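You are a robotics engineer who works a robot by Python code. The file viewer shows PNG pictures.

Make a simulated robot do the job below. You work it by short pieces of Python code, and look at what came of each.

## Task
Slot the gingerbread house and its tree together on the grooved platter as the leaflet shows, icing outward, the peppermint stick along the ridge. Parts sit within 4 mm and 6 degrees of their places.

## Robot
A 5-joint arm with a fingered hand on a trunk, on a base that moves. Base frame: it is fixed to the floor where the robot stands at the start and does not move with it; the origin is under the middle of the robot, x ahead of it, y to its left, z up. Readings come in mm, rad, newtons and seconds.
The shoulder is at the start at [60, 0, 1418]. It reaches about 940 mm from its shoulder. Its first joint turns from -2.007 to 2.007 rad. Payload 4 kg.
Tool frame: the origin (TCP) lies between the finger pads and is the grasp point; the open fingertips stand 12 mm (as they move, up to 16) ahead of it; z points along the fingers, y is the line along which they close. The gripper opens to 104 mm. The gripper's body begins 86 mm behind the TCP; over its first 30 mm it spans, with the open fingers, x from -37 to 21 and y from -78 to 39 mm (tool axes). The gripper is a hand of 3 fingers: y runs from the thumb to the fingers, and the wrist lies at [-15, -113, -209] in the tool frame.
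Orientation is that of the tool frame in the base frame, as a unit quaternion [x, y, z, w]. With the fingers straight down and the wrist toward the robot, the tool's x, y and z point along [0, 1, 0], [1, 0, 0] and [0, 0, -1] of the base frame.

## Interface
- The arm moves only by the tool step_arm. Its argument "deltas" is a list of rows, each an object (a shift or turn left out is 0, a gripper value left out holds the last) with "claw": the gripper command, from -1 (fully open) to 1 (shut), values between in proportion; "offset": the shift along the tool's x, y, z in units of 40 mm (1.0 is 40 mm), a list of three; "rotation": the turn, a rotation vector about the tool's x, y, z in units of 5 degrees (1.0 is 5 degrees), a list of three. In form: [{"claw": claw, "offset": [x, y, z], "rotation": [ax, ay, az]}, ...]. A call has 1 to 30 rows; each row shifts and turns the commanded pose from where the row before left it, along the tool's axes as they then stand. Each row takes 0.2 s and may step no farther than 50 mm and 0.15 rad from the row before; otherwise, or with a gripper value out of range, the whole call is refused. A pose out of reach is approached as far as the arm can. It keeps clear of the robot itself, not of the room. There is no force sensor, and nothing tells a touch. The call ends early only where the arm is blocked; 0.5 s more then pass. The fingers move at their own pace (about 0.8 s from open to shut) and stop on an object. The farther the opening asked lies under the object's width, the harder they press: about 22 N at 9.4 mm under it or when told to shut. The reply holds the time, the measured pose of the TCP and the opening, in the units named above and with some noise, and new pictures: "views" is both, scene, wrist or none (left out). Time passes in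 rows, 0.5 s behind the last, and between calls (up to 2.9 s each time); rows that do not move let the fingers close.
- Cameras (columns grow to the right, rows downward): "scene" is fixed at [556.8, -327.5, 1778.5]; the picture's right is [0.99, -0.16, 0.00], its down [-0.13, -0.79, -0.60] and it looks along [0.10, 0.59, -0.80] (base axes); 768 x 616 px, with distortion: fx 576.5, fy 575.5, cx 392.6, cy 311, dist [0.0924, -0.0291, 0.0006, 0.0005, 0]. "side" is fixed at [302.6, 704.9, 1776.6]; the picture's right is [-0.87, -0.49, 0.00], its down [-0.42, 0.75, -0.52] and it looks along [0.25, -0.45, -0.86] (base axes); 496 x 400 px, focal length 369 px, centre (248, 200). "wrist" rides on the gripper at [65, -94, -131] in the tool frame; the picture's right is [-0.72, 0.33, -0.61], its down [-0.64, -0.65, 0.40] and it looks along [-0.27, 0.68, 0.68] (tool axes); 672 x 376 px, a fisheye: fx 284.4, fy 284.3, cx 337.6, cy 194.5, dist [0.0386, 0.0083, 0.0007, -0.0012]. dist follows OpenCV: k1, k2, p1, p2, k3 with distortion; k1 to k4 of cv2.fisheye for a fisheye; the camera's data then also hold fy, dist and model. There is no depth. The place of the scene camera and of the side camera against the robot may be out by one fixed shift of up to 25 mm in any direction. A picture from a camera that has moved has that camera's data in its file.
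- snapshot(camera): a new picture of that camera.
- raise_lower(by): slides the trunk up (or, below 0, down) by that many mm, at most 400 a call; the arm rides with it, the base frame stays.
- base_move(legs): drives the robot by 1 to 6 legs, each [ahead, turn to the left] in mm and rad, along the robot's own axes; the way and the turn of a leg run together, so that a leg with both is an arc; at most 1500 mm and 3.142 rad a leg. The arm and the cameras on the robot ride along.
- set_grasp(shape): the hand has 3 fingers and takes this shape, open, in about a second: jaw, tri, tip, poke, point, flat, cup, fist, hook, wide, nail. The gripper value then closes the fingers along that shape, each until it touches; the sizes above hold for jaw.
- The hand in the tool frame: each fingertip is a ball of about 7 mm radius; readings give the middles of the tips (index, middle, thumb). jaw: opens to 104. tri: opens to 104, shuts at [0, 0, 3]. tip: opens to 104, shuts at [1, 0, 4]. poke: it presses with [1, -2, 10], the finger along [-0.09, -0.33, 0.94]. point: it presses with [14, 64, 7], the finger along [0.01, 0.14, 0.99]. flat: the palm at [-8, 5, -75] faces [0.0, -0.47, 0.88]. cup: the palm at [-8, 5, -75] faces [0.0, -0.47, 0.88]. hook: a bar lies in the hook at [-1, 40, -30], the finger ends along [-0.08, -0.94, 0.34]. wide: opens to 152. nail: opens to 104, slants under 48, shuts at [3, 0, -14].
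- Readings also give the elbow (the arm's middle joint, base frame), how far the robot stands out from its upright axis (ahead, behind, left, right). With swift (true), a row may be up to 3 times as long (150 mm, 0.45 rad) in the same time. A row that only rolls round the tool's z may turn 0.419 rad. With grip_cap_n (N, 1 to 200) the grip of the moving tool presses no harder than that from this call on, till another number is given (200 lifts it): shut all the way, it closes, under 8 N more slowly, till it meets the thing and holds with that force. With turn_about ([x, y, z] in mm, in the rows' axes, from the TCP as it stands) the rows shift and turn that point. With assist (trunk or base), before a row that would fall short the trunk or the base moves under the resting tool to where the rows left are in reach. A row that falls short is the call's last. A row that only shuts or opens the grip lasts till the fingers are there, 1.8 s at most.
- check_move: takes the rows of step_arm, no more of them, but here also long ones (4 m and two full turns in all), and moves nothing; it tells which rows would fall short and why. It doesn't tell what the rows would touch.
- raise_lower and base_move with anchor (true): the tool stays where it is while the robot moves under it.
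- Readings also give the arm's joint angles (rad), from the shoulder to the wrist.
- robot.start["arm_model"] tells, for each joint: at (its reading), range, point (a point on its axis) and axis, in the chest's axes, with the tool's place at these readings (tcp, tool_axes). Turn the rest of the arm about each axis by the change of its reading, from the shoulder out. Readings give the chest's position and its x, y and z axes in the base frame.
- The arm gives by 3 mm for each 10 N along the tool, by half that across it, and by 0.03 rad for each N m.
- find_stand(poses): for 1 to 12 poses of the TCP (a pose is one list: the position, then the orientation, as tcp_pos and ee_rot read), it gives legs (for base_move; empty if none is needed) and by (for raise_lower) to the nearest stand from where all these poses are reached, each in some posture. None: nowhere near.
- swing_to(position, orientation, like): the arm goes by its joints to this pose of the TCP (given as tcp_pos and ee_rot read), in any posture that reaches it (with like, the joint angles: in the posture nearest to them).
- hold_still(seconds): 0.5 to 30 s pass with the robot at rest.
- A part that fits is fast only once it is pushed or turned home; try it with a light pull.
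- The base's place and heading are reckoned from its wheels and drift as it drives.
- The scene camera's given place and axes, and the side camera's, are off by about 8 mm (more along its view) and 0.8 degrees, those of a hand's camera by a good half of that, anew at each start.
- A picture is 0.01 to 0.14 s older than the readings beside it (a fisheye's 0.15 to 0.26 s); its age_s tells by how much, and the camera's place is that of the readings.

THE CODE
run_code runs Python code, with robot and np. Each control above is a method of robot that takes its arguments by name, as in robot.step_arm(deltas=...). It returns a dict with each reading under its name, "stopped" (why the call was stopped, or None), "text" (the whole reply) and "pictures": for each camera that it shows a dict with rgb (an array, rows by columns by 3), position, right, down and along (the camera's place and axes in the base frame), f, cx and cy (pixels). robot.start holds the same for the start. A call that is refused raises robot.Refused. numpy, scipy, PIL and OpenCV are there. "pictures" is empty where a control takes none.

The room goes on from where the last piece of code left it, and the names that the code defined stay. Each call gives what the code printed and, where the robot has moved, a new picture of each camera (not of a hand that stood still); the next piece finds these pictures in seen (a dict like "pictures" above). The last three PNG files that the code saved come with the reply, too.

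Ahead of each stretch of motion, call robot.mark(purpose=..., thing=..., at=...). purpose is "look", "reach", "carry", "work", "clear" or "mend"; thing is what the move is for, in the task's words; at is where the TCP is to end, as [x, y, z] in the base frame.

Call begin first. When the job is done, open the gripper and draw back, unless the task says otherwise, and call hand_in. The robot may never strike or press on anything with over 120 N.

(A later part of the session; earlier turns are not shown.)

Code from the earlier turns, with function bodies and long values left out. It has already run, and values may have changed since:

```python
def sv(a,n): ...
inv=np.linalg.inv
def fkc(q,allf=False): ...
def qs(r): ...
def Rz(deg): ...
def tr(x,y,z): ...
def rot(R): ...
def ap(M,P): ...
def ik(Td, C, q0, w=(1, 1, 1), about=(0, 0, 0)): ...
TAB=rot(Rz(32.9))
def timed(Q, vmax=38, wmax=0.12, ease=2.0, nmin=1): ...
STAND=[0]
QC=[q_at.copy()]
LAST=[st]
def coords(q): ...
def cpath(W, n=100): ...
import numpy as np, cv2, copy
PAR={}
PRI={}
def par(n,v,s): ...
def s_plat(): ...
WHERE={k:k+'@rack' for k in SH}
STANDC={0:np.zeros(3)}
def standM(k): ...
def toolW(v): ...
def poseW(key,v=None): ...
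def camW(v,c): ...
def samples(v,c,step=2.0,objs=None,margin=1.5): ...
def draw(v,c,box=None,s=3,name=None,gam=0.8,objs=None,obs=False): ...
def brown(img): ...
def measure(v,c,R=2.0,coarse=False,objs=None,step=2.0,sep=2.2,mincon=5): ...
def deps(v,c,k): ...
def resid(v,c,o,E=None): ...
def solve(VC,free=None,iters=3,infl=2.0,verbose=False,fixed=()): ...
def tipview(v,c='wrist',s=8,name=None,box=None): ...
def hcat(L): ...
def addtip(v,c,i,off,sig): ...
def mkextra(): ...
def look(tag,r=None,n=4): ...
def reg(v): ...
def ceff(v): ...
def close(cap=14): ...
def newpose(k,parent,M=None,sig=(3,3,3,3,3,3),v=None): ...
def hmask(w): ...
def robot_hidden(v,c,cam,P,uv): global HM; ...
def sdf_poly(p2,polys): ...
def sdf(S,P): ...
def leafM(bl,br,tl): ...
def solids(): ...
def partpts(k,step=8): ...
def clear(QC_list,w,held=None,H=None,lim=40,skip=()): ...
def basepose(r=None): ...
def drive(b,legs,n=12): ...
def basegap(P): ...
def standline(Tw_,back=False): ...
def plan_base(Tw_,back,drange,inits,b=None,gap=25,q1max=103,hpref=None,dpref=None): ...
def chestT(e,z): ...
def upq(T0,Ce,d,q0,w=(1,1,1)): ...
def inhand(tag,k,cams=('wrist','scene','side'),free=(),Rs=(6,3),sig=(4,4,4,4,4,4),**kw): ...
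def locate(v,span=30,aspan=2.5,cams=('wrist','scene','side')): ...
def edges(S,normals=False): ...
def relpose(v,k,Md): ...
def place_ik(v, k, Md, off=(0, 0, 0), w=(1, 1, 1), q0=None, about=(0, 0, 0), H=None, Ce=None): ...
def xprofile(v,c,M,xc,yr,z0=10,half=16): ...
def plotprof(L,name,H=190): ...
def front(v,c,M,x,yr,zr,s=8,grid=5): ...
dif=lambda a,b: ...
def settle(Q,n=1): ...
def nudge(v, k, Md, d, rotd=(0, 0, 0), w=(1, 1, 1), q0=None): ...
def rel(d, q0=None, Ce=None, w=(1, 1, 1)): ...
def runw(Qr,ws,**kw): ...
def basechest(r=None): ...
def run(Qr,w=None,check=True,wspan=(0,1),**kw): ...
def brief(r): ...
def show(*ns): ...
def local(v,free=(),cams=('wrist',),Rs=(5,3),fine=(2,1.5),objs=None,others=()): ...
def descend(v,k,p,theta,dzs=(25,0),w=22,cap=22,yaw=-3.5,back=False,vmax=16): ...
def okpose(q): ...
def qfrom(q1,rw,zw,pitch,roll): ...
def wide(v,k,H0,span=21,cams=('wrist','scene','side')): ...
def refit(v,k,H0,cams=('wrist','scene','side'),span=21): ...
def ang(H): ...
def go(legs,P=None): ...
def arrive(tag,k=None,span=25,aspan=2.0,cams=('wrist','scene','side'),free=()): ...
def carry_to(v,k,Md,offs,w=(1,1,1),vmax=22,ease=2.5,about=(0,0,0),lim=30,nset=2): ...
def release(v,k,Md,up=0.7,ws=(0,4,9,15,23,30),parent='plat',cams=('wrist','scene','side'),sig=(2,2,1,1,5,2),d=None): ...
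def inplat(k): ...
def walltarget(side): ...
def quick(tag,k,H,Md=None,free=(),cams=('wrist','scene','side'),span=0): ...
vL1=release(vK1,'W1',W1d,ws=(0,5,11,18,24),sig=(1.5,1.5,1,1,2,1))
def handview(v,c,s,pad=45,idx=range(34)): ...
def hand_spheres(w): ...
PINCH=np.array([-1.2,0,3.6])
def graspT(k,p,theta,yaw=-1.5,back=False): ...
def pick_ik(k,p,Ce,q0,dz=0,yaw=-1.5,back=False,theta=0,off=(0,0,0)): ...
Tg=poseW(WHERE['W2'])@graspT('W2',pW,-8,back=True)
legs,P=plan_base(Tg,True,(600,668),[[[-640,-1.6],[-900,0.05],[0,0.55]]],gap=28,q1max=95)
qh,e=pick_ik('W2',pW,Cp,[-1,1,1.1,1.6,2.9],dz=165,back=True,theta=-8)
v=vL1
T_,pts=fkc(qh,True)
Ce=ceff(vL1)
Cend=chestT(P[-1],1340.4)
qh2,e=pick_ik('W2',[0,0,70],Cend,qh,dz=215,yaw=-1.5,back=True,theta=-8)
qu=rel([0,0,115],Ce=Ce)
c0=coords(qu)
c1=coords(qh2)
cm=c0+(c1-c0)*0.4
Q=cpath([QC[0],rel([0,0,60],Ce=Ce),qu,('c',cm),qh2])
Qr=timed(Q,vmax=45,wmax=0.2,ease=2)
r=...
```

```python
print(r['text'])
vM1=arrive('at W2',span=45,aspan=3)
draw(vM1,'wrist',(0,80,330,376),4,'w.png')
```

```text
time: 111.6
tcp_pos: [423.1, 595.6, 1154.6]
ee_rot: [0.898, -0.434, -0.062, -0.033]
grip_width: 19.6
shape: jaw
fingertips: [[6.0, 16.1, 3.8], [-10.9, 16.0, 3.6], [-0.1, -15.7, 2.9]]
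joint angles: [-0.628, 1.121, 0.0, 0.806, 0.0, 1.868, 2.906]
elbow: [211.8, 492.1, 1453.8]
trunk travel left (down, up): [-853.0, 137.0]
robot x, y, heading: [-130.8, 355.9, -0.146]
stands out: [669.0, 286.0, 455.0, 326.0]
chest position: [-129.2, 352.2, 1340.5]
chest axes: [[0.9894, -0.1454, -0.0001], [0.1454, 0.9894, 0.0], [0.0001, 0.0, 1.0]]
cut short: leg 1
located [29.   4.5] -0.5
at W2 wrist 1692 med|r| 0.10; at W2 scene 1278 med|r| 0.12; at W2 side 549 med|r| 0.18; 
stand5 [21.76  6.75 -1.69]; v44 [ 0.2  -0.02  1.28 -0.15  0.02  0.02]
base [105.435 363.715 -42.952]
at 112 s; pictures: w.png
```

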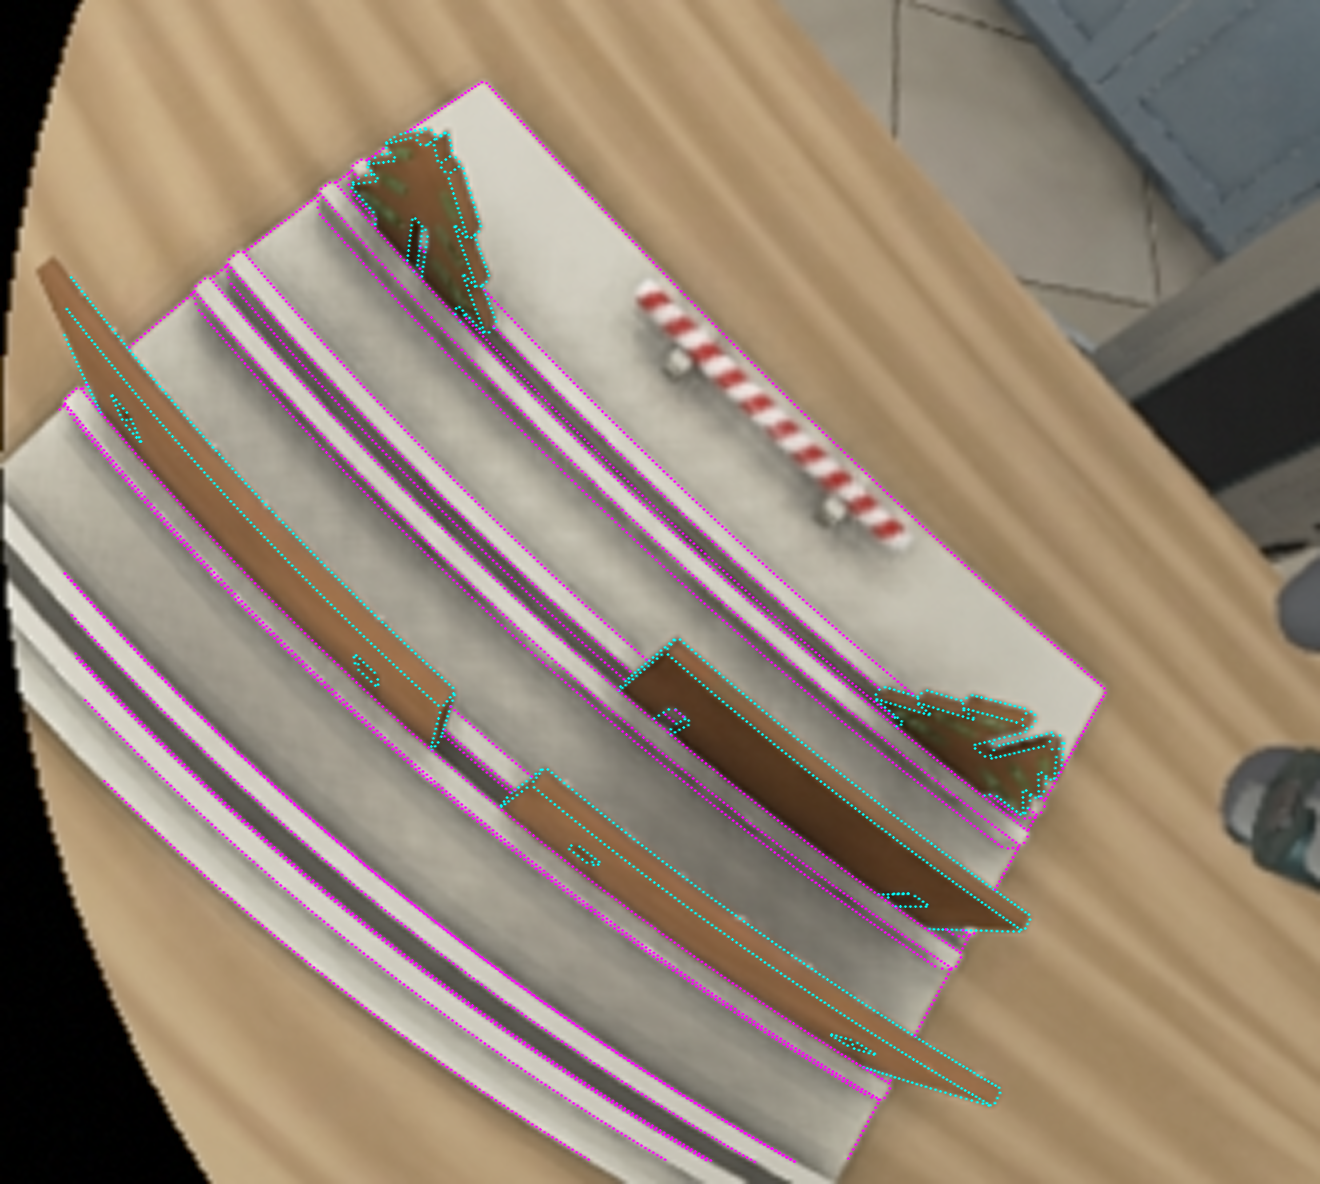

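```python
Ce=ceff(vM1)
print(clear([(QC[0],tr(0,0,-z)@Ce) for z in range(0,136,15)],18,lim=60))
r=robot.raise_lower(by=-135); LAST[0]=r; brief(r)
vM2=look('over W2'); local(vM2,free=[],cams=('wrist','scene','side'),Rs=(4,3))
print('tool in W2',(inv(poseW(WHERE['W2']))@toolW(vM2))[:3])
Qr=descend(vM2,'W2',[0,0,70],-8,dzs=(32,0),w=18,yaw=-1.5,back=True,vmax=20); print(Qr)
draw(vM2,'wrist',(0,60,420,376),3.5,'w.png')
```

```text
{'hand-R2': (45.2, 9, 22), 'hand-W2': (55.8, 9, 0)}
t 113.8 stopped None tcp [423.6, 595.0, 1021.6] w 19.6 tips [[6.0, 16.1, 3.8], [-10.9, 16.0, 3.6], [-0.1, -15.7, 2.9]] q [-0.63   1.119  0.808  1.868  2.906] chest z 1206.0
over W2 wrist 2250 med|r| 0.13; over W2 scene 1253 med|r| 0.12; over W2 side 463 med|r| 0.20; 
v45 [ 2.72 -0.58 -0.43  0.04  0.01  0.  ]
tool in W2 [[ -0.005  -1.      0.004   4.465]
 [ -0.99    0.006   0.143  -2.566]
 [ -0.143  -0.004  -0.99  153.136]]
resid [ 0.   -0.   -0.   -0.    0.73 -0.  ] {'hand-W2': (5.9, 5, 11), 'hand-R2': (9.2, 6, 26), 'hand-TA': (21.7, 6, 14)}
[[-0.626  1.123  0.801  1.874  2.911]
 [-0.626  1.127  0.809  1.863  2.915]
 [-0.627  1.138  0.83   1.83   2.927]
 [-0.628  1.161  0.844  1.794  2.937]
 [-0.627  1.194  0.839  1.766  2.938]
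 [-0.627  1.221  0.83   1.748  2.938]
 [-0.627  1.23   0.827  1.742  2.938]]
at 114 s; pictures: scene, wrist, side, w.png
```

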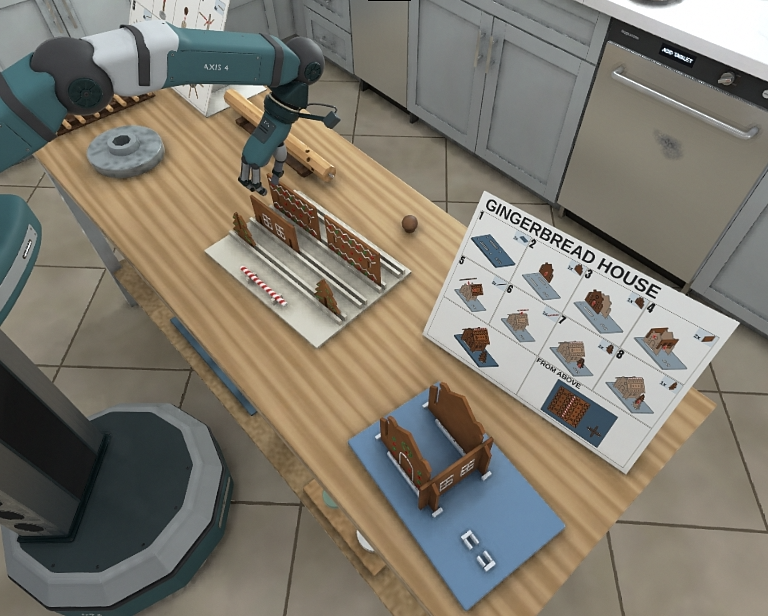

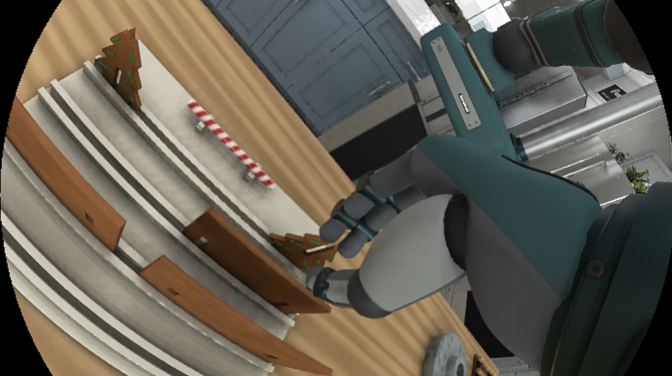

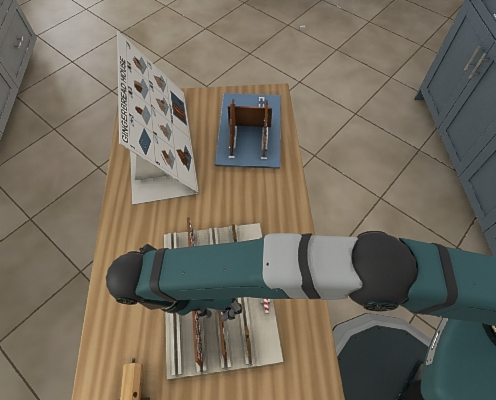

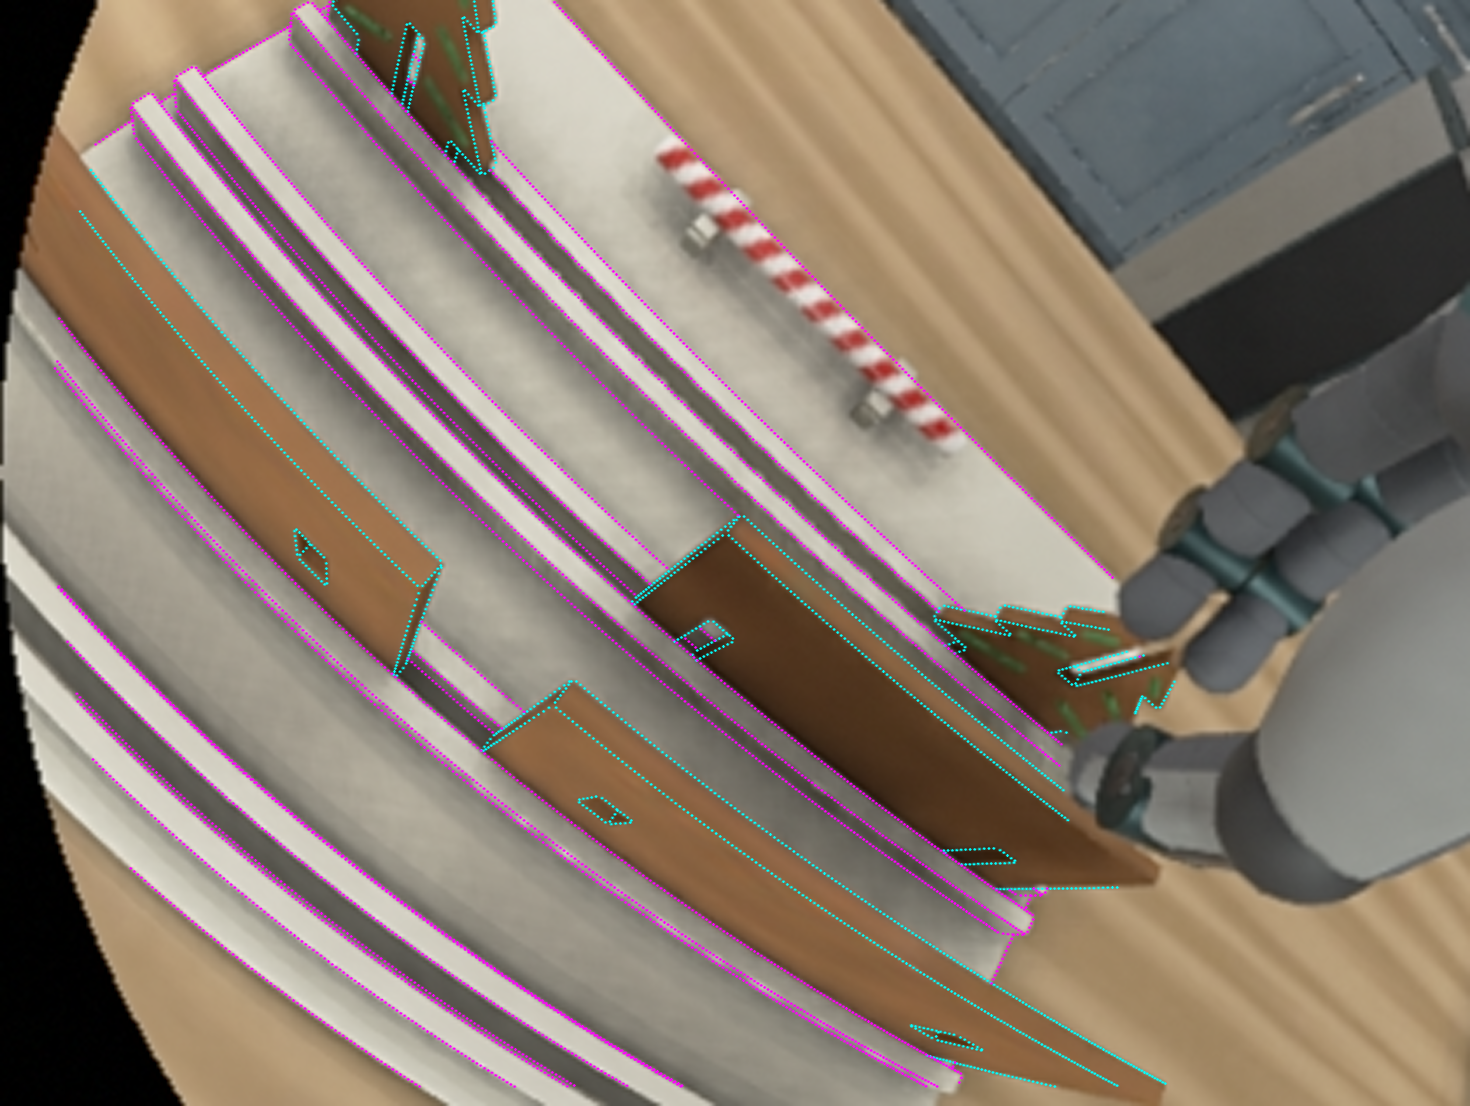

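```python
r=run(settle(Qr,1))
vM3=look('astride W2'); PAR['v%d'%vM3['id']][:]=PAR['v%d'%vM2['id']]; local(vM3,free=[],cams=('wrist','scene','side'),Rs=(4,3))
print('tool in W2',(inv(poseW(WHERE['W2']))@toolW(vM3))[:3], ap(inv(poseW(WHERE['W2']))@toolW(vM3),PINCH))
draw(vM3,'wrist',(0,60,460,376),3.2,'w.png')
```

```text
t 115.5 stopped None tcp [420.7, 592.0, 940.9] w 19.6 tips [[6.0, 16.1, 3.8], [-10.9, 16.0, 3.6], [-0.1, -15.7, 2.9]] q [-0.63   1.232  0.824  1.74   2.929] chest z 1206.0
 q err (deg) [-0.152  0.094 -0.146 -0.123 -0.518]
astride W2 wrist 2150 med|r| 0.19; astride W2 scene 1180 med|r| 0.13; astride W2 side 495 med|r| 0.20; 
v46 [ 1.79 -0.32  1.39 -0.05 -0.06  0.19]
tool in W2 [[-0.022 -1.     0.002 -0.011]
 [-0.991  0.022  0.13  -2.125]
 [-0.13   0.001 -0.991 71.814]] [ 0.023 -0.466 68.401]
at 116 s; pictures: scene, wrist, side, w.png
```

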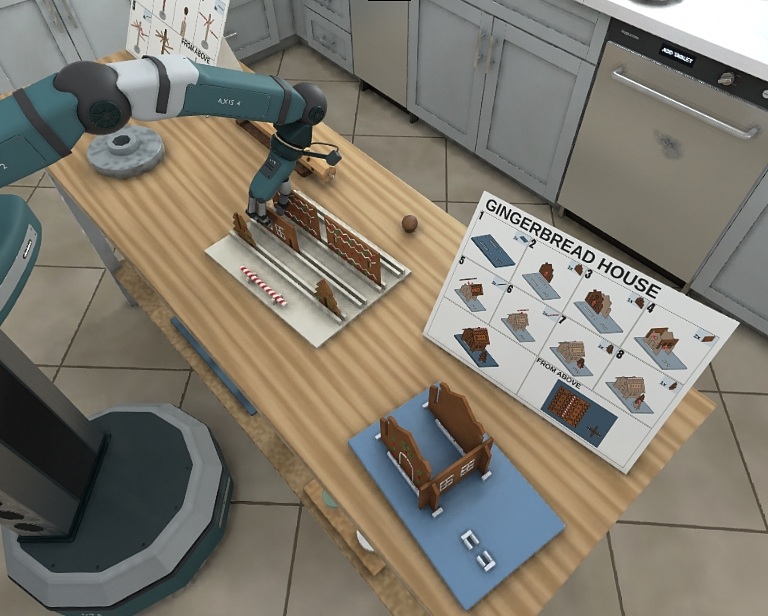

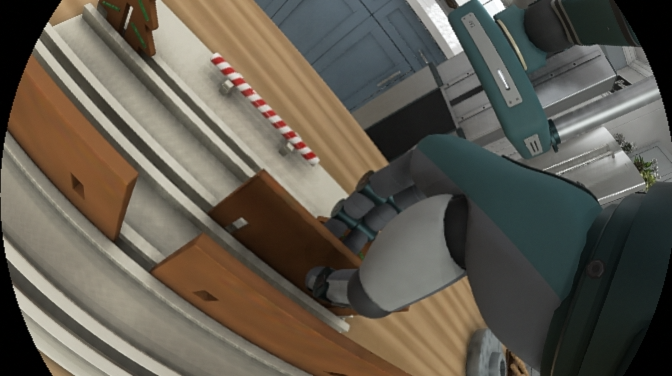

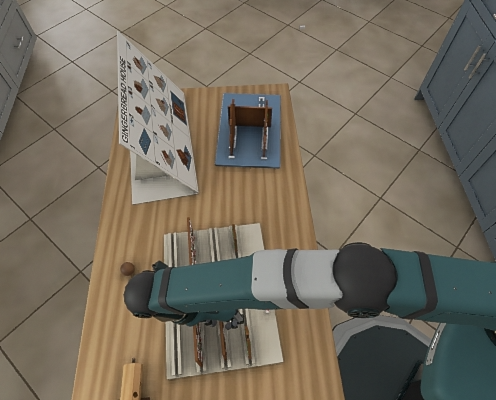

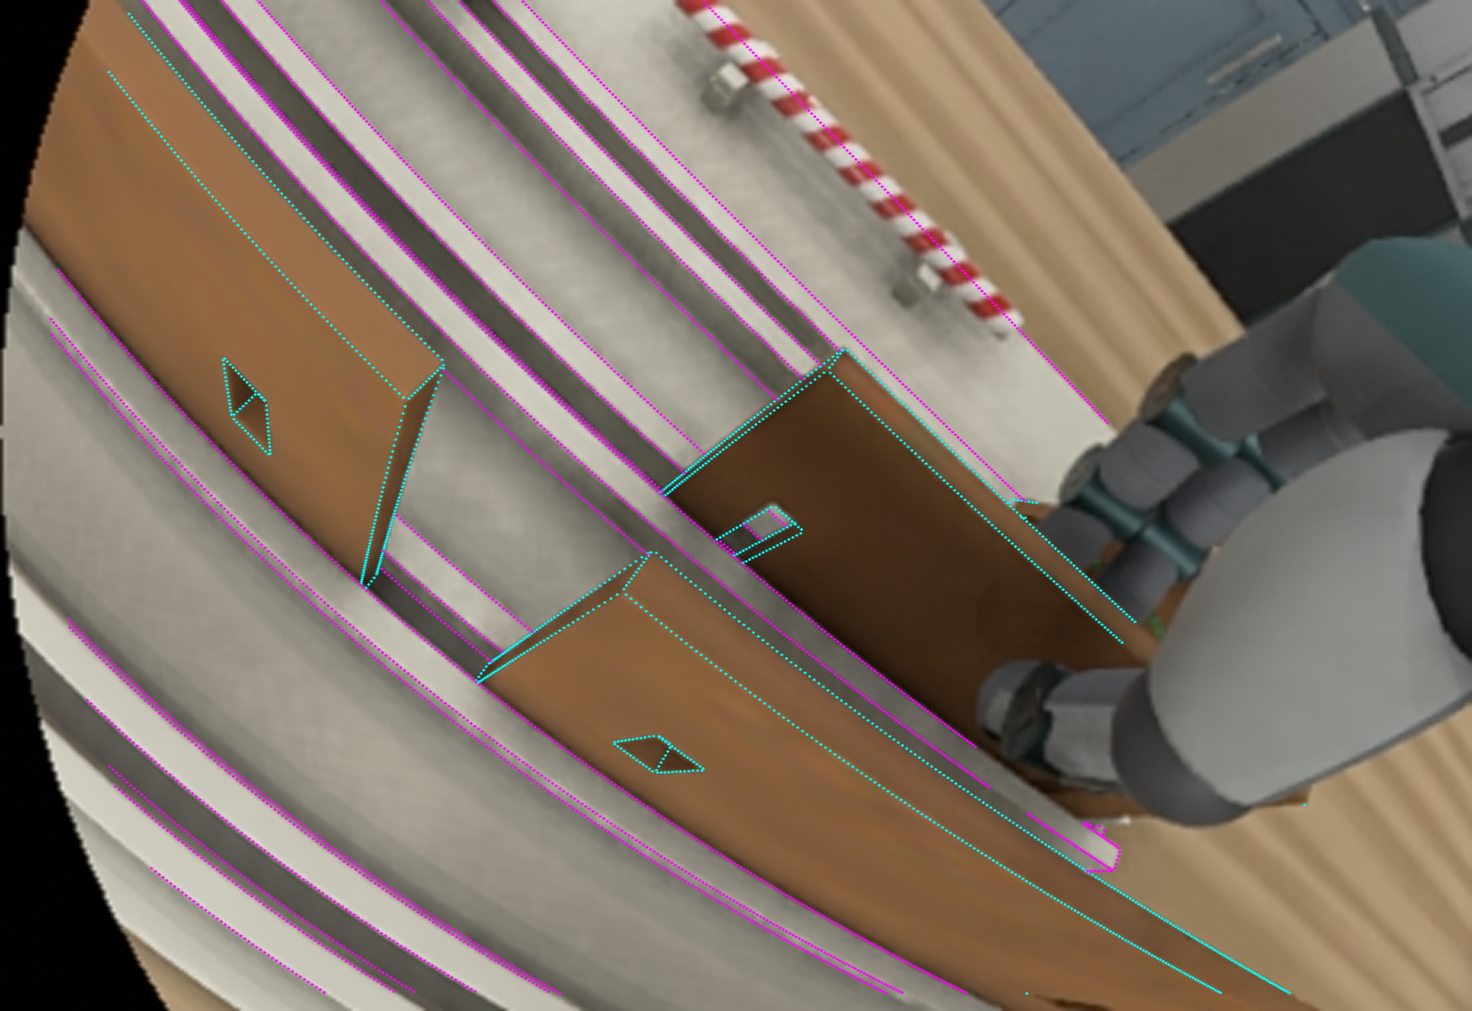

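```python
r=close(11)
vM4=look('W2 gripped'); PAR['v%d'%vM4['id']][:]=PAR['v%d'%vM3['id']]
key=newpose('W2','tool',v=vM4,sig=(3,3,3,3,3,3)); local(vM4,free=[key],cams=('wrist','scene','side'),Rs=(5,3))
H=inv(toolW(vM4))@poseW(key,vM4); print('in hand',ang(H),inv(H)[:3,3],'vs rack',relpose(vM4,'W2',poseW('W2@rack')))
robot.mark(purpose='carry',thing='second side wall',at=ap(walltarget(+1),[0,0,72]).tolist())
if r['grip_width']>1.5:
    r=robot.raise_lower(by=135); LAST[0]=r; brief(r)
    vM5,H=quick('W2 lifted','W2',H)
    draw(vM5,'wrist',(100,60,460,376),3.2,'w.png')
```

```text
t 117.0 stopped None tcp [420.6, 591.9, 940.5] w 1.7 tips [[5.7, 5.9, 4.2], [-12.0, 5.3, 3.6], [0.2, -9.5, 3.1]] q [-0.63   1.232  0.824  1.738  2.929] chest z 1205.9
W2 gripped wrist 2264 med|r| 0.18; W2 gripped scene 1189 med|r| 0.13; W2 gripped side 504 med|r| 0.21; 
W2@tool48 [-0.9  -0.04 -0.42  0.16  2.54 -0.05]; v47 [ 1.69 -0.59  1.09 -0.   -0.    0.2 ]
in hand [-0.89  2.62  7.36] [-2.399 -1.94  71.849] vs rack [-0.571 -0.056 -0.115  0.102  2.5   -0.06 ]
slots [[-49.15  54.44  61.62]
 [ 50.55  54.12  61.71]] span 99.7
t 119.3 stopped None tcp [420.7, 592.5, 1075.1] w 0.4 tips [[5.4, 5.4, 4.5], [-12.0, 5.3, 3.6], [0.2, -9.5, 3.1]] q [-0.63   1.232  0.824  1.74   2.929] chest z 1339.3
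W2 lifted wrist 1995 med|r| 0.10; W2 lifted scene 1297 med|r| 0.12; W2 lifted side 458 med|r| 0.20; 
W2@tool49 [ 4.24 -1.6   0.4  -1.43 -2.84 -1.94]; v48 [ 1.96  0.9  -0.44 -0.1  -0.15  0.12]
w 0.4 in hand [ 0.64 -0.46  8.82] [-3.05  -2.291 71.657]
at 119 s; pictures: scene, wrist, side, w.png
```

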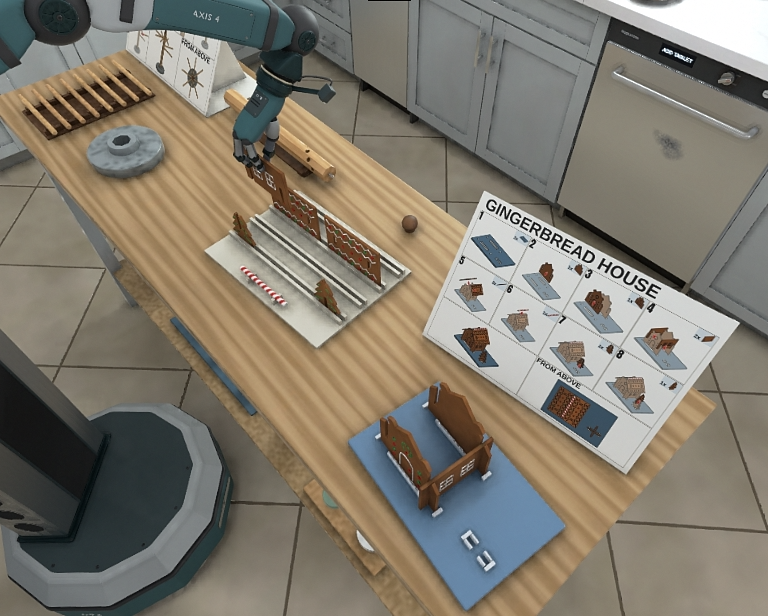

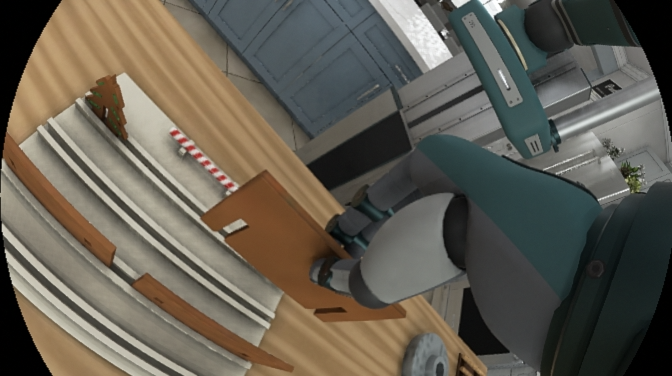

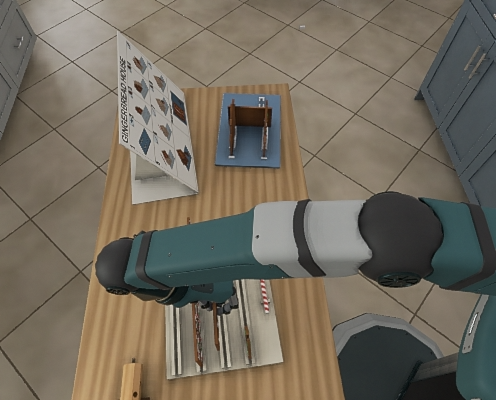

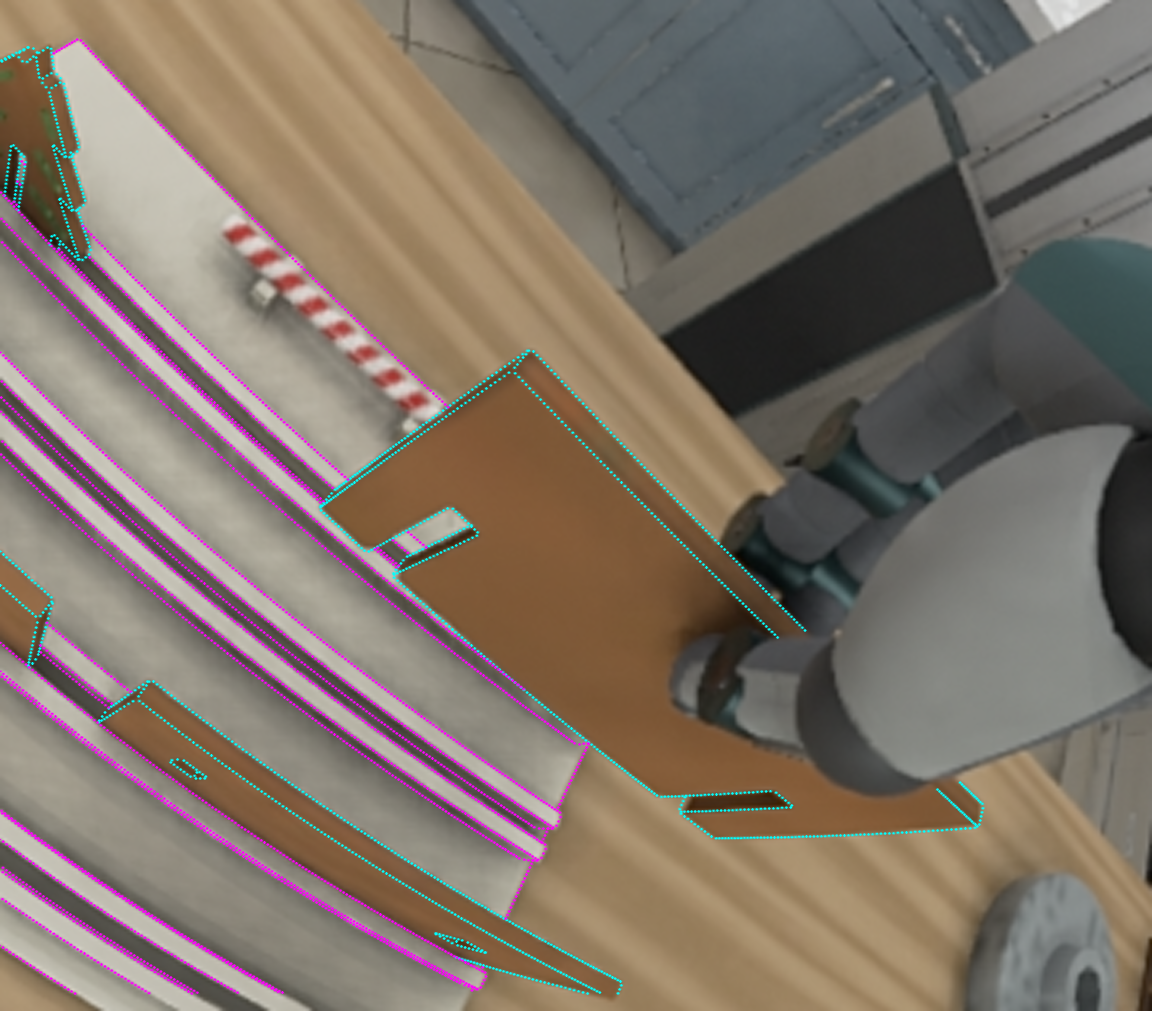

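```python
Md=walltarget(+1); Tp=Md@inv(H); print(standline(Tp,False))
b=basepose(); print(b)
b1=drive(b,[[-26,-0.85]])[-1]; print(b1)
legs,P=plan_base(Tp,False,(450,560),[[[1000,0],[560,1.57]],[[900,-0.05],[650,1.6]]],b=b1,gap=28,q1max=92)
Cend=chestT(P[-1],1339.3)
qp,e=place_ik(vM5,'W2',Md,(0,0,0),q0=[-1.4,1.1,1.6,-0.3,0.1],Ce=Cend); print(qp,e)
print(clear([(qp,Cend)],24,'W2',H,lim=50))
for off in (60,100,130):
    qt,e=place_ik(vM5,'W2',Md,(off,0,185),q0=qp,Ce=Cend); print(off,qt,e,coords(qt))
    print(clear([(qt,chestT(p,1339.3)) for p in P],3,'W2',H,lim=70))
```

```text
slots [[-49.15  54.44  61.62]
 [ 50.55  54.12  61.71]] span 99.7
(array([ 569.444, -384.405, 1151.75 ]), array([0.299, 0.954]))
[105.435 363.715 -42.952]
[ 95.702 386.985 -91.654]
legs [[973.123, 0.063], [428.182, 1.255]] end [ 344.2 -902.1  -16.1] az 72.6 wrist dist 560 wrist z 1152 lat 0.0 gap 28.0
[-1.549  1.209  1.339 -0.073 -0.25 ] [-0.    -0.    -0.     0.001 -0.    -0.   ]
{'part-table': (9.1, 0), 'hand-G1': (23.2, 0, 37), 'part-G1': (0.9, 0), 'hand-G2': (12.8, 0, 41), 'part-G2': (1.0, 0), 'part-plat': (1.8, 0)}
60 [-1.532  0.675  1.754  0.045 -0.264] [-0.    -0.    -0.     0.473 -0.097 -0.324] [  78.472  616.718 -210.992    2.474   -0.264]
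{'part-G1': (36.1, 24), 'part-G2': (35.4, 24)}
100 [-1.52   0.595  1.909 -0.03  -0.274] [-0.    -0.001 -0.     0.835 -0.183 -0.567] [  84.572  577.305 -211.013    2.475   -0.274]
{'part-G1': (39.1, 8), 'part-G2': (54.2, 24)}
130 [-1.509  0.538  2.019 -0.081 -0.283] [-0.    -0.001 -0.     1.137 -0.261 -0.768] [  89.109  547.759 -211.034    2.475   -0.283]
{'part-G1': (35.5, 8), 'part-G2': (64.2, 24)}
at 119 s; pictures: none, as the robot has not moved
```

```python
leg0=[-26,-0.86]; b1=drive(b,[leg0])[-1]
legs,P=plan_base(Tp,False,(450,560),[[[1000,0],[560,1.57]],[[973,0.06],[428,1.3]]],b=b1,gap=30,q1max=87)
Cend=chestT(P[-1],1339.3)
qt,e=place_ik(vM5,'W2',Md,(100,0,185),q0=qp,Ce=Cend); print(qt,e)
Ce=ceff(vM5); C1=chestT(b1,1339.3)@inv(chestT(b,1339.3))@Ce if False else chestT(b1,1339.3)
qf,e=ik(C1@fkc(qt),chestT(b,1339.3),[-0.6,0.6,1.9,0,-0.27],w=(1,1,1)); print(qf,e)
c0=coords(QC[0]); c1=coords(qf); print(c0,c1)
cm=c0+(c1-c0)*0.2; cm[2]=c0[2]+(c1[2]-c0[2])*0.7
Q=cpath([QC[0],('c',cm),qf]); Qr=timed(Q,vmax=40,wmax=0.145,ease=2); print(len(Qr)); 
print(clear([(q,Ce) for q in Q],3,'W2',H,lim=80))
print(clear([(qt,chestT(p,1339.3)) for p in P],3,'W2',H,lim=70))
print(np.round([(inv(TAB)@Ce@fkc(q))[:3,3] for q in Qr[::4]]))
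print(np.round([(inv(TAB)@chestT(p,1339.3)@fkc(qt))[:3,3] for p in P[::3]]))
```

```text
legs [[987.509, 0.082], [418.005, 1.276]] end [ 343.9 -903.3  -14.4] az 72.6 wrist dist 559 wrist z 1152 lat 0.0 gap 29.0
[-1.49   0.594  1.911 -0.031 -0.274] [-0.    -0.001 -0.     0.835 -0.183 -0.568]
[-0.625  0.486  2.117 -0.128 -0.278] [-0.     0.     0.     0.042 -0.121  0.083]
[ 509.208  315.997 -263.68     3.799    2.938] [ 479.879  308.997 -211.013    2.475   -0.278]
27
{'part-R1': (65.3, 3), 'part-R2': (50.9, 0), 'part-TA': (71.3, 0)}
{'part-G1': (36.6, 8), 'part-G2': (54.2, 24)}
[[ 693.  244. 1074.]
 [ 690.  246. 1103.]
 [ 685.  248. 1115.]
 [ 681.  251. 1121.]
 [ 676.  253. 1124.]
 [ 672.  255. 1126.]
 [ 668.  258. 1126.]]
[[ 667.  263. 1128.]
 [ 663.   28. 1128.]
 [ 663. -207. 1128.]
 [ 668. -442. 1128.]
 [ 678. -677. 1128.]
 [ 694. -593. 1128.]
 [ 682. -509. 1128.]
 [ 645. -432. 1128.]
 [ 586. -371. 1128.]]
at 119 s; pictures: none, as the robot has not moved
```

```python
r=run(Qr)
vM6,H=quick('W2 flipped','W2',H,span=12)
def go_anchor(legs,P=None):
    legs=[[float(a),float(b)] for a,b in legs]
    r=robot.base_move(legs=legs,anchor=True); LAST[0]=r; brief(r)
    k=STAND[0]; M=standM(k); c=np.r_[r['robot x, y, heading'][:2],0]; STAND[0]=k+1; STANDC[k+1]=c; n='stand%d'%(k+1)
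    par(n,np.r_[(ap(M,c)-c)[:2],PAR['stand%d'%k][2]],[25,25,2]); print('reckoned',basepose()); return r
```

```text
t 125.0 stopped None tcp [388.8, 590.3, 1127.7] w 0.3 tips [[5.9, 4.6, 3.5], [-11.1, 6.1, 4.3], [0.2, -9.5, 3.1]] q [-0.63   0.487  2.119 -0.136 -0.281] chest z 1339.3
 q err (deg) [-0.268  0.055  0.139 -0.454 -0.168]
wide: turn in hand (tool axes) [4.99 0.33 2.32]
W2 flipped wrist 1022 med|r| 0.09; W2 flipped scene 1362 med|r| 0.13; W2 flipped side 825 med|r| 0.18; 
W2@tool50 [-4.27  0.41 -0.68  0.19  3.22  3.44]; v49 [-0.95  0.59  1.33  0.51  0.21  0.14]
w 0.3 in hand [ 0.05 -1.74  8.98] [-2.637 -2.439 72.286] 
at 125 s; pictures: scene, wrist, side
```

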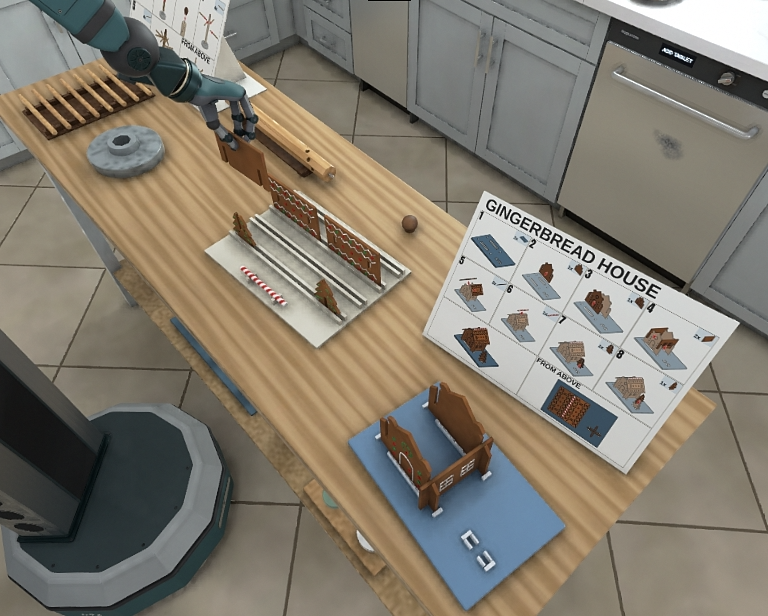

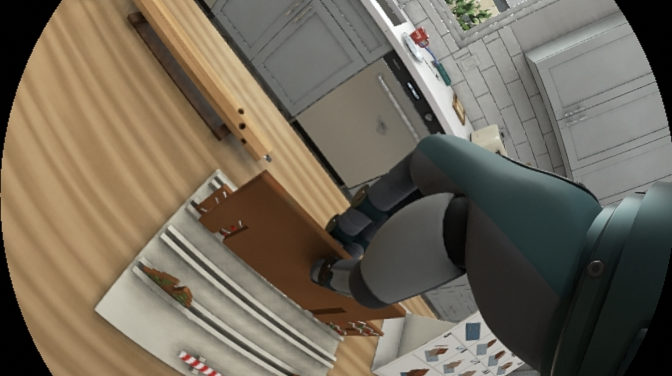

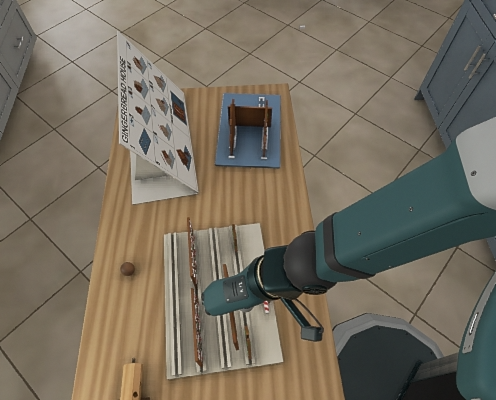

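```python
r=go_anchor([leg0]); print(r['text']); print('joints',qs(r),'planned',qt)
```

```text
t 132.6 stopped None tcp [383.8, 605.2, 1127.8] w 0.9 tips [[5.9, 4.6, 3.5], [-12.3, 6.0, 2.7], [0.3, -10.9, 3.2]] q [-1.492  0.595  1.913 -0.035 -0.271] chest z 1338.6
reckoned [ 95.825 382.367 -90.45 ]
time: 132.6
tcp_pos: [383.8, 605.2, 1127.8]
ee_rot: [0.407, 0.909, -0.032, 0.078]
grip_width: 0.9
shape: jaw
fingertips: [[5.9, 4.6, 3.5], [-12.3, 6.0, 2.7], [0.3, -10.9, 3.2]]
joint angles: [-1.492, 0.595, 0.0, 1.913, 0.0, -0.035, -0.271]
elbow: [76.4, 422.1, 1598.7]
trunk travel left (down, up): [-852.0, 138.0]
robot x, y, heading: [-149.3, 365.8, -0.975]
stands out: [286.0, 286.0, 624.0, 326.0]
chest position: [-150.3, 365.7, 1338.6]
chest axes: [[0.5592, -0.829, -0.0001], [0.829, 0.5592, -0.0004], [0.0004, 0.0002, 1.0]]
joints [-1.492  0.595  1.913 -0.035 -0.271] planned [-1.49   0.594  1.911 -0.031 -0.274]
at 133 s; pictures: scene, wrist, side
```

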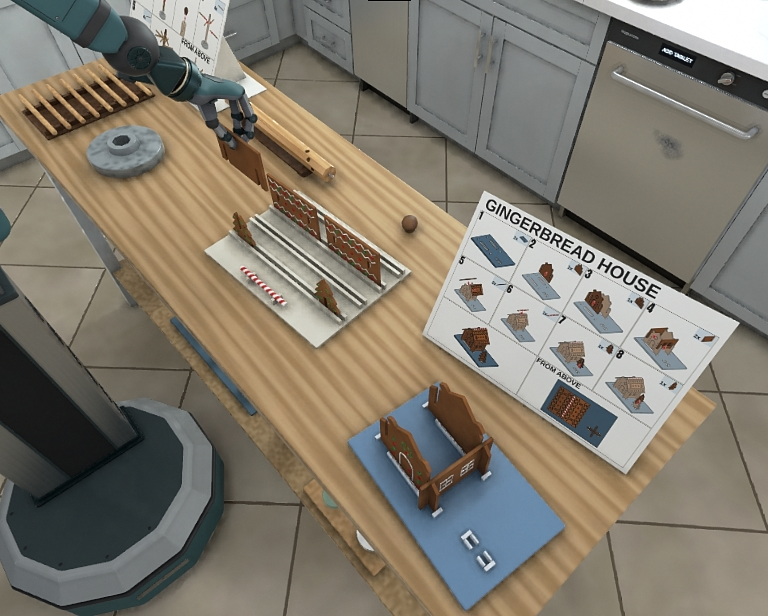

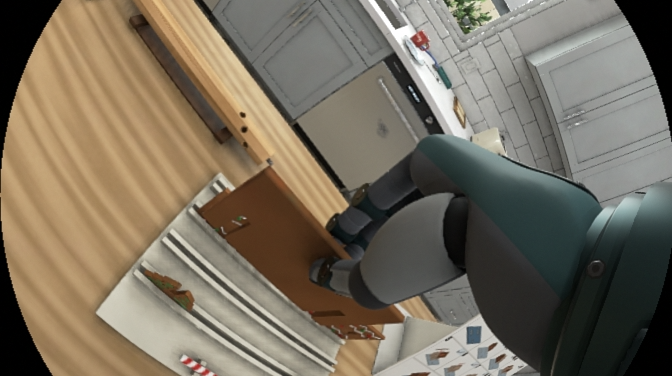

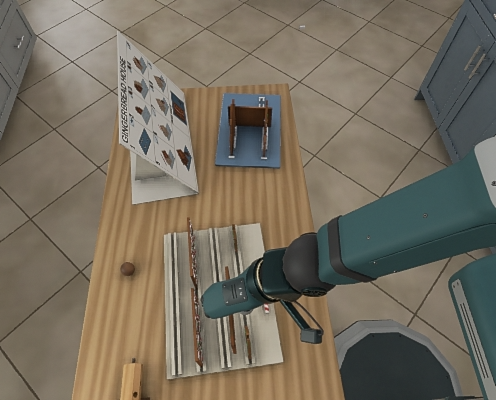

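```python
QC[0]=qt.copy()
vM7,H=arrive('turned','W2',span=25,aspan=3)
H=refit(vM7,'W2',H,span=15); print(ang(H),inv(H)[:3,3])
draw(vM7,'wrist',(100,100,460,376),3.2,'w.png')
```

```text
located [  7.  -11.5] -1.3
turned wrist 1081 med|r| 0.09; turned scene 1362 med|r| 0.18; turned side 816 med|r| 0.21; 
W2@tool51 [-0.58 -0.72  0.39 -0.32  1.04 -3.29]; stand6 [23.22  6.77 -2.88]; v50 [-0.04  0.   -0.21 -0.04 -0.08  0.01]
base [ 96.517 381.301 -91.645]
in hand [ 3.47 -1.23  9.22] [-3.247 -2.273 71.834]
wide: turn in hand (tool axes) [-0.01 -0.34  0.32]
turned wrist 1082 med|r| 0.09; turned scene 1362 med|r| 0.18; turned side 816 med|r| 0.21; 
W2@tool52 [ 0.09 -0.37 -0.   -0.33 -0.08  0.31]; v50 [-0.04 -0.   -0.2  -0.05 -0.08  0.01]
tool in W2 [[ 0.061 -0.998 -0.021 -3.242]
 [-0.985 -0.063  0.16  -2.274]
 [-0.161  0.011 -0.987 71.84 ]]
[ 3.47 -1.23  9.21] [-3.242 -2.274 71.84 ]
at 133 s; pictures: w.png
```

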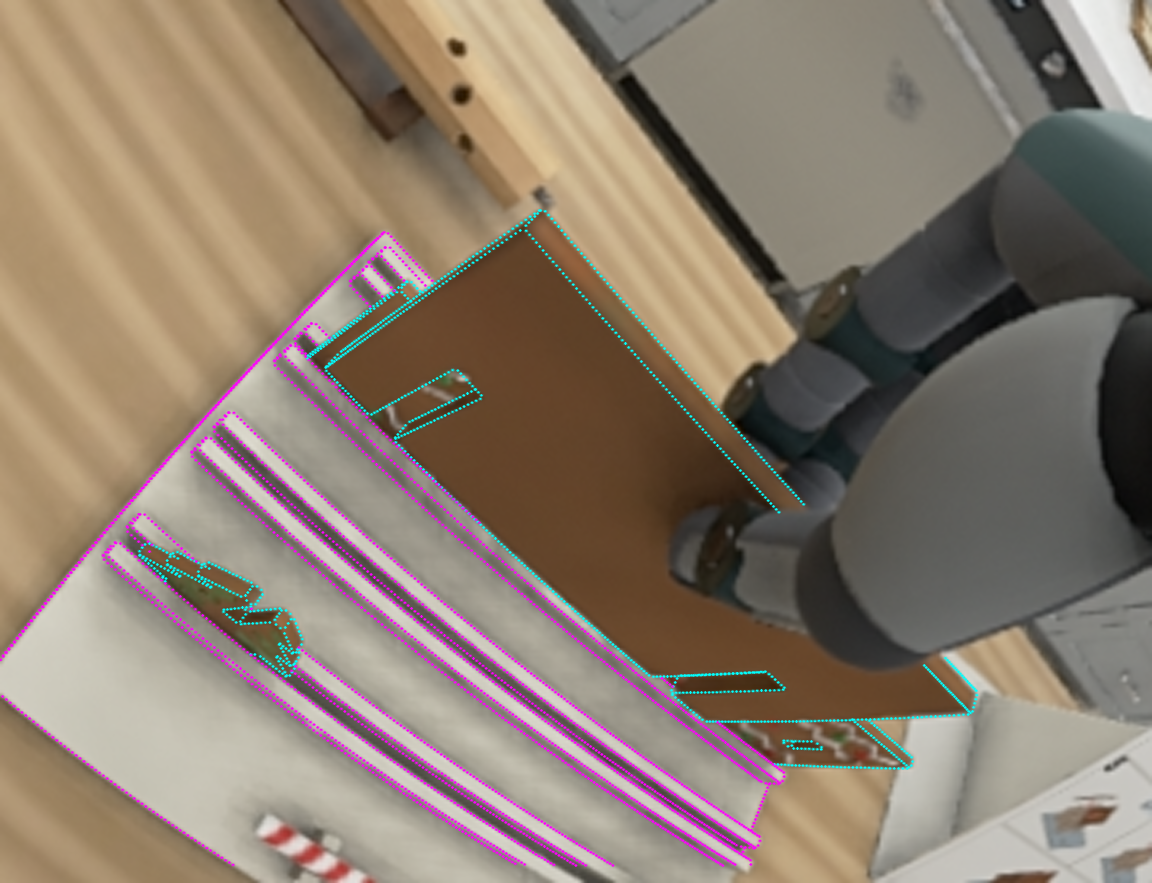

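```python
Hm=H@rot(Rz(1.2)); print(ang(Hm))
Tp=Md@inv(Hm)
legs,P=plan_base(Tp,False,(450,565),[[[1000,0],[560,1.57]],[[973,0.06],[428,1.3]]],gap=30,q1max=86)
cl=clear([(qt,chestT(p,1338.6)) for p in P],3,'W2',H,lim=70); print(cl)
print(np.round((inv(Md)@chestT(P[-1],1338.6)@fkc(qt)@H)[:3,3]))
```

```text
[ 2.29 -1.04  9.24]
legs [[976.345, 0.059], [438.353, 1.328]] end [ 357.7 -907.5  -12.2] az 73.8 wrist dist 556 wrist z 1151 lat 0.0 gap 29.0
{'part-G1': (36.9, 8), 'part-G2': (51.2, 24)}
[ 97.  -8. 184.]
at 133 s; pictures: none, as the robot has not moved
```

```python
r=go(legs,P)
b=basepose(); d_=P[-1]-b; n='stand%d'%STAND[0]; PAR[n][:2]+=TAB[:2,:2]@(0.7*d_[:2]); PRI[n][0][:]=PAR[n]
vM8,H=arrive('end stand','W2',span=35,aspan=3)
H=refit(vM8,'W2',H,span=12); print(ang(H),relpose(vM8,'W2',Md))
draw(vM8,'wrist',(100,100,460,376),3.2,'w.png')
```

```text
t 141.5 stopped None tcp [708.4, 0.8, 1126.4] w 0.4 tips [[7.1, 4.7, 4.2], [-12.3, 6.0, 2.7], [0.3, -10.9, 3.2]] q [-1.492  0.593  1.913 -0.035 -0.271] chest z 1339.1
{'cut short': 'leg 2'}
reckoned [ 320.262 -940.889  -16.473] planned [ 357.709 -907.531  -12.169]
located [-10.5 -21.5] -0.7
end stand wrist 1012 med|r| 0.15; end stand scene 1112 med|r| 0.10; end stand side 999 med|r| 0.17; 
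W2@tool53 [-0.39 -0.3  -0.38 -0.07 -0.11  0.77]; stand7 [-30.12 -21.53  -1.25]; v51 [ 0.05 -0.01  0.16 -0.12 -0.03  0.02]
base [ 326.291 -922.759  -14.843]
in hand [ 2.69 -1.22  9.3 ] [-2.734 -2.02  72.22 ]
wide: turn in hand (tool axes) [0.32 0.32 0.33]
end stand wrist 1011 med|r| 0.15; end stand scene 1112 med|r| 0.10; end stand side 999 med|r| 0.17; 
W2@tool54 [-0.33  0.39 -0.01  0.31  0.28  0.37]; v51 [ 0.05 -0.01  0.16 -0.12 -0.03  0.02]
tool in W2 [[ 0.047 -0.999 -0.021 -2.736]
 [-0.986 -0.05   0.162 -2.021]
 [-0.162  0.013 -0.987 72.218]]
[ 2.69 -1.22  9.3 ] [121.435 -13.9   183.945   0.311  -0.442  -3.312]
at 141 s; pictures: scene, wrist, side, w.png
```

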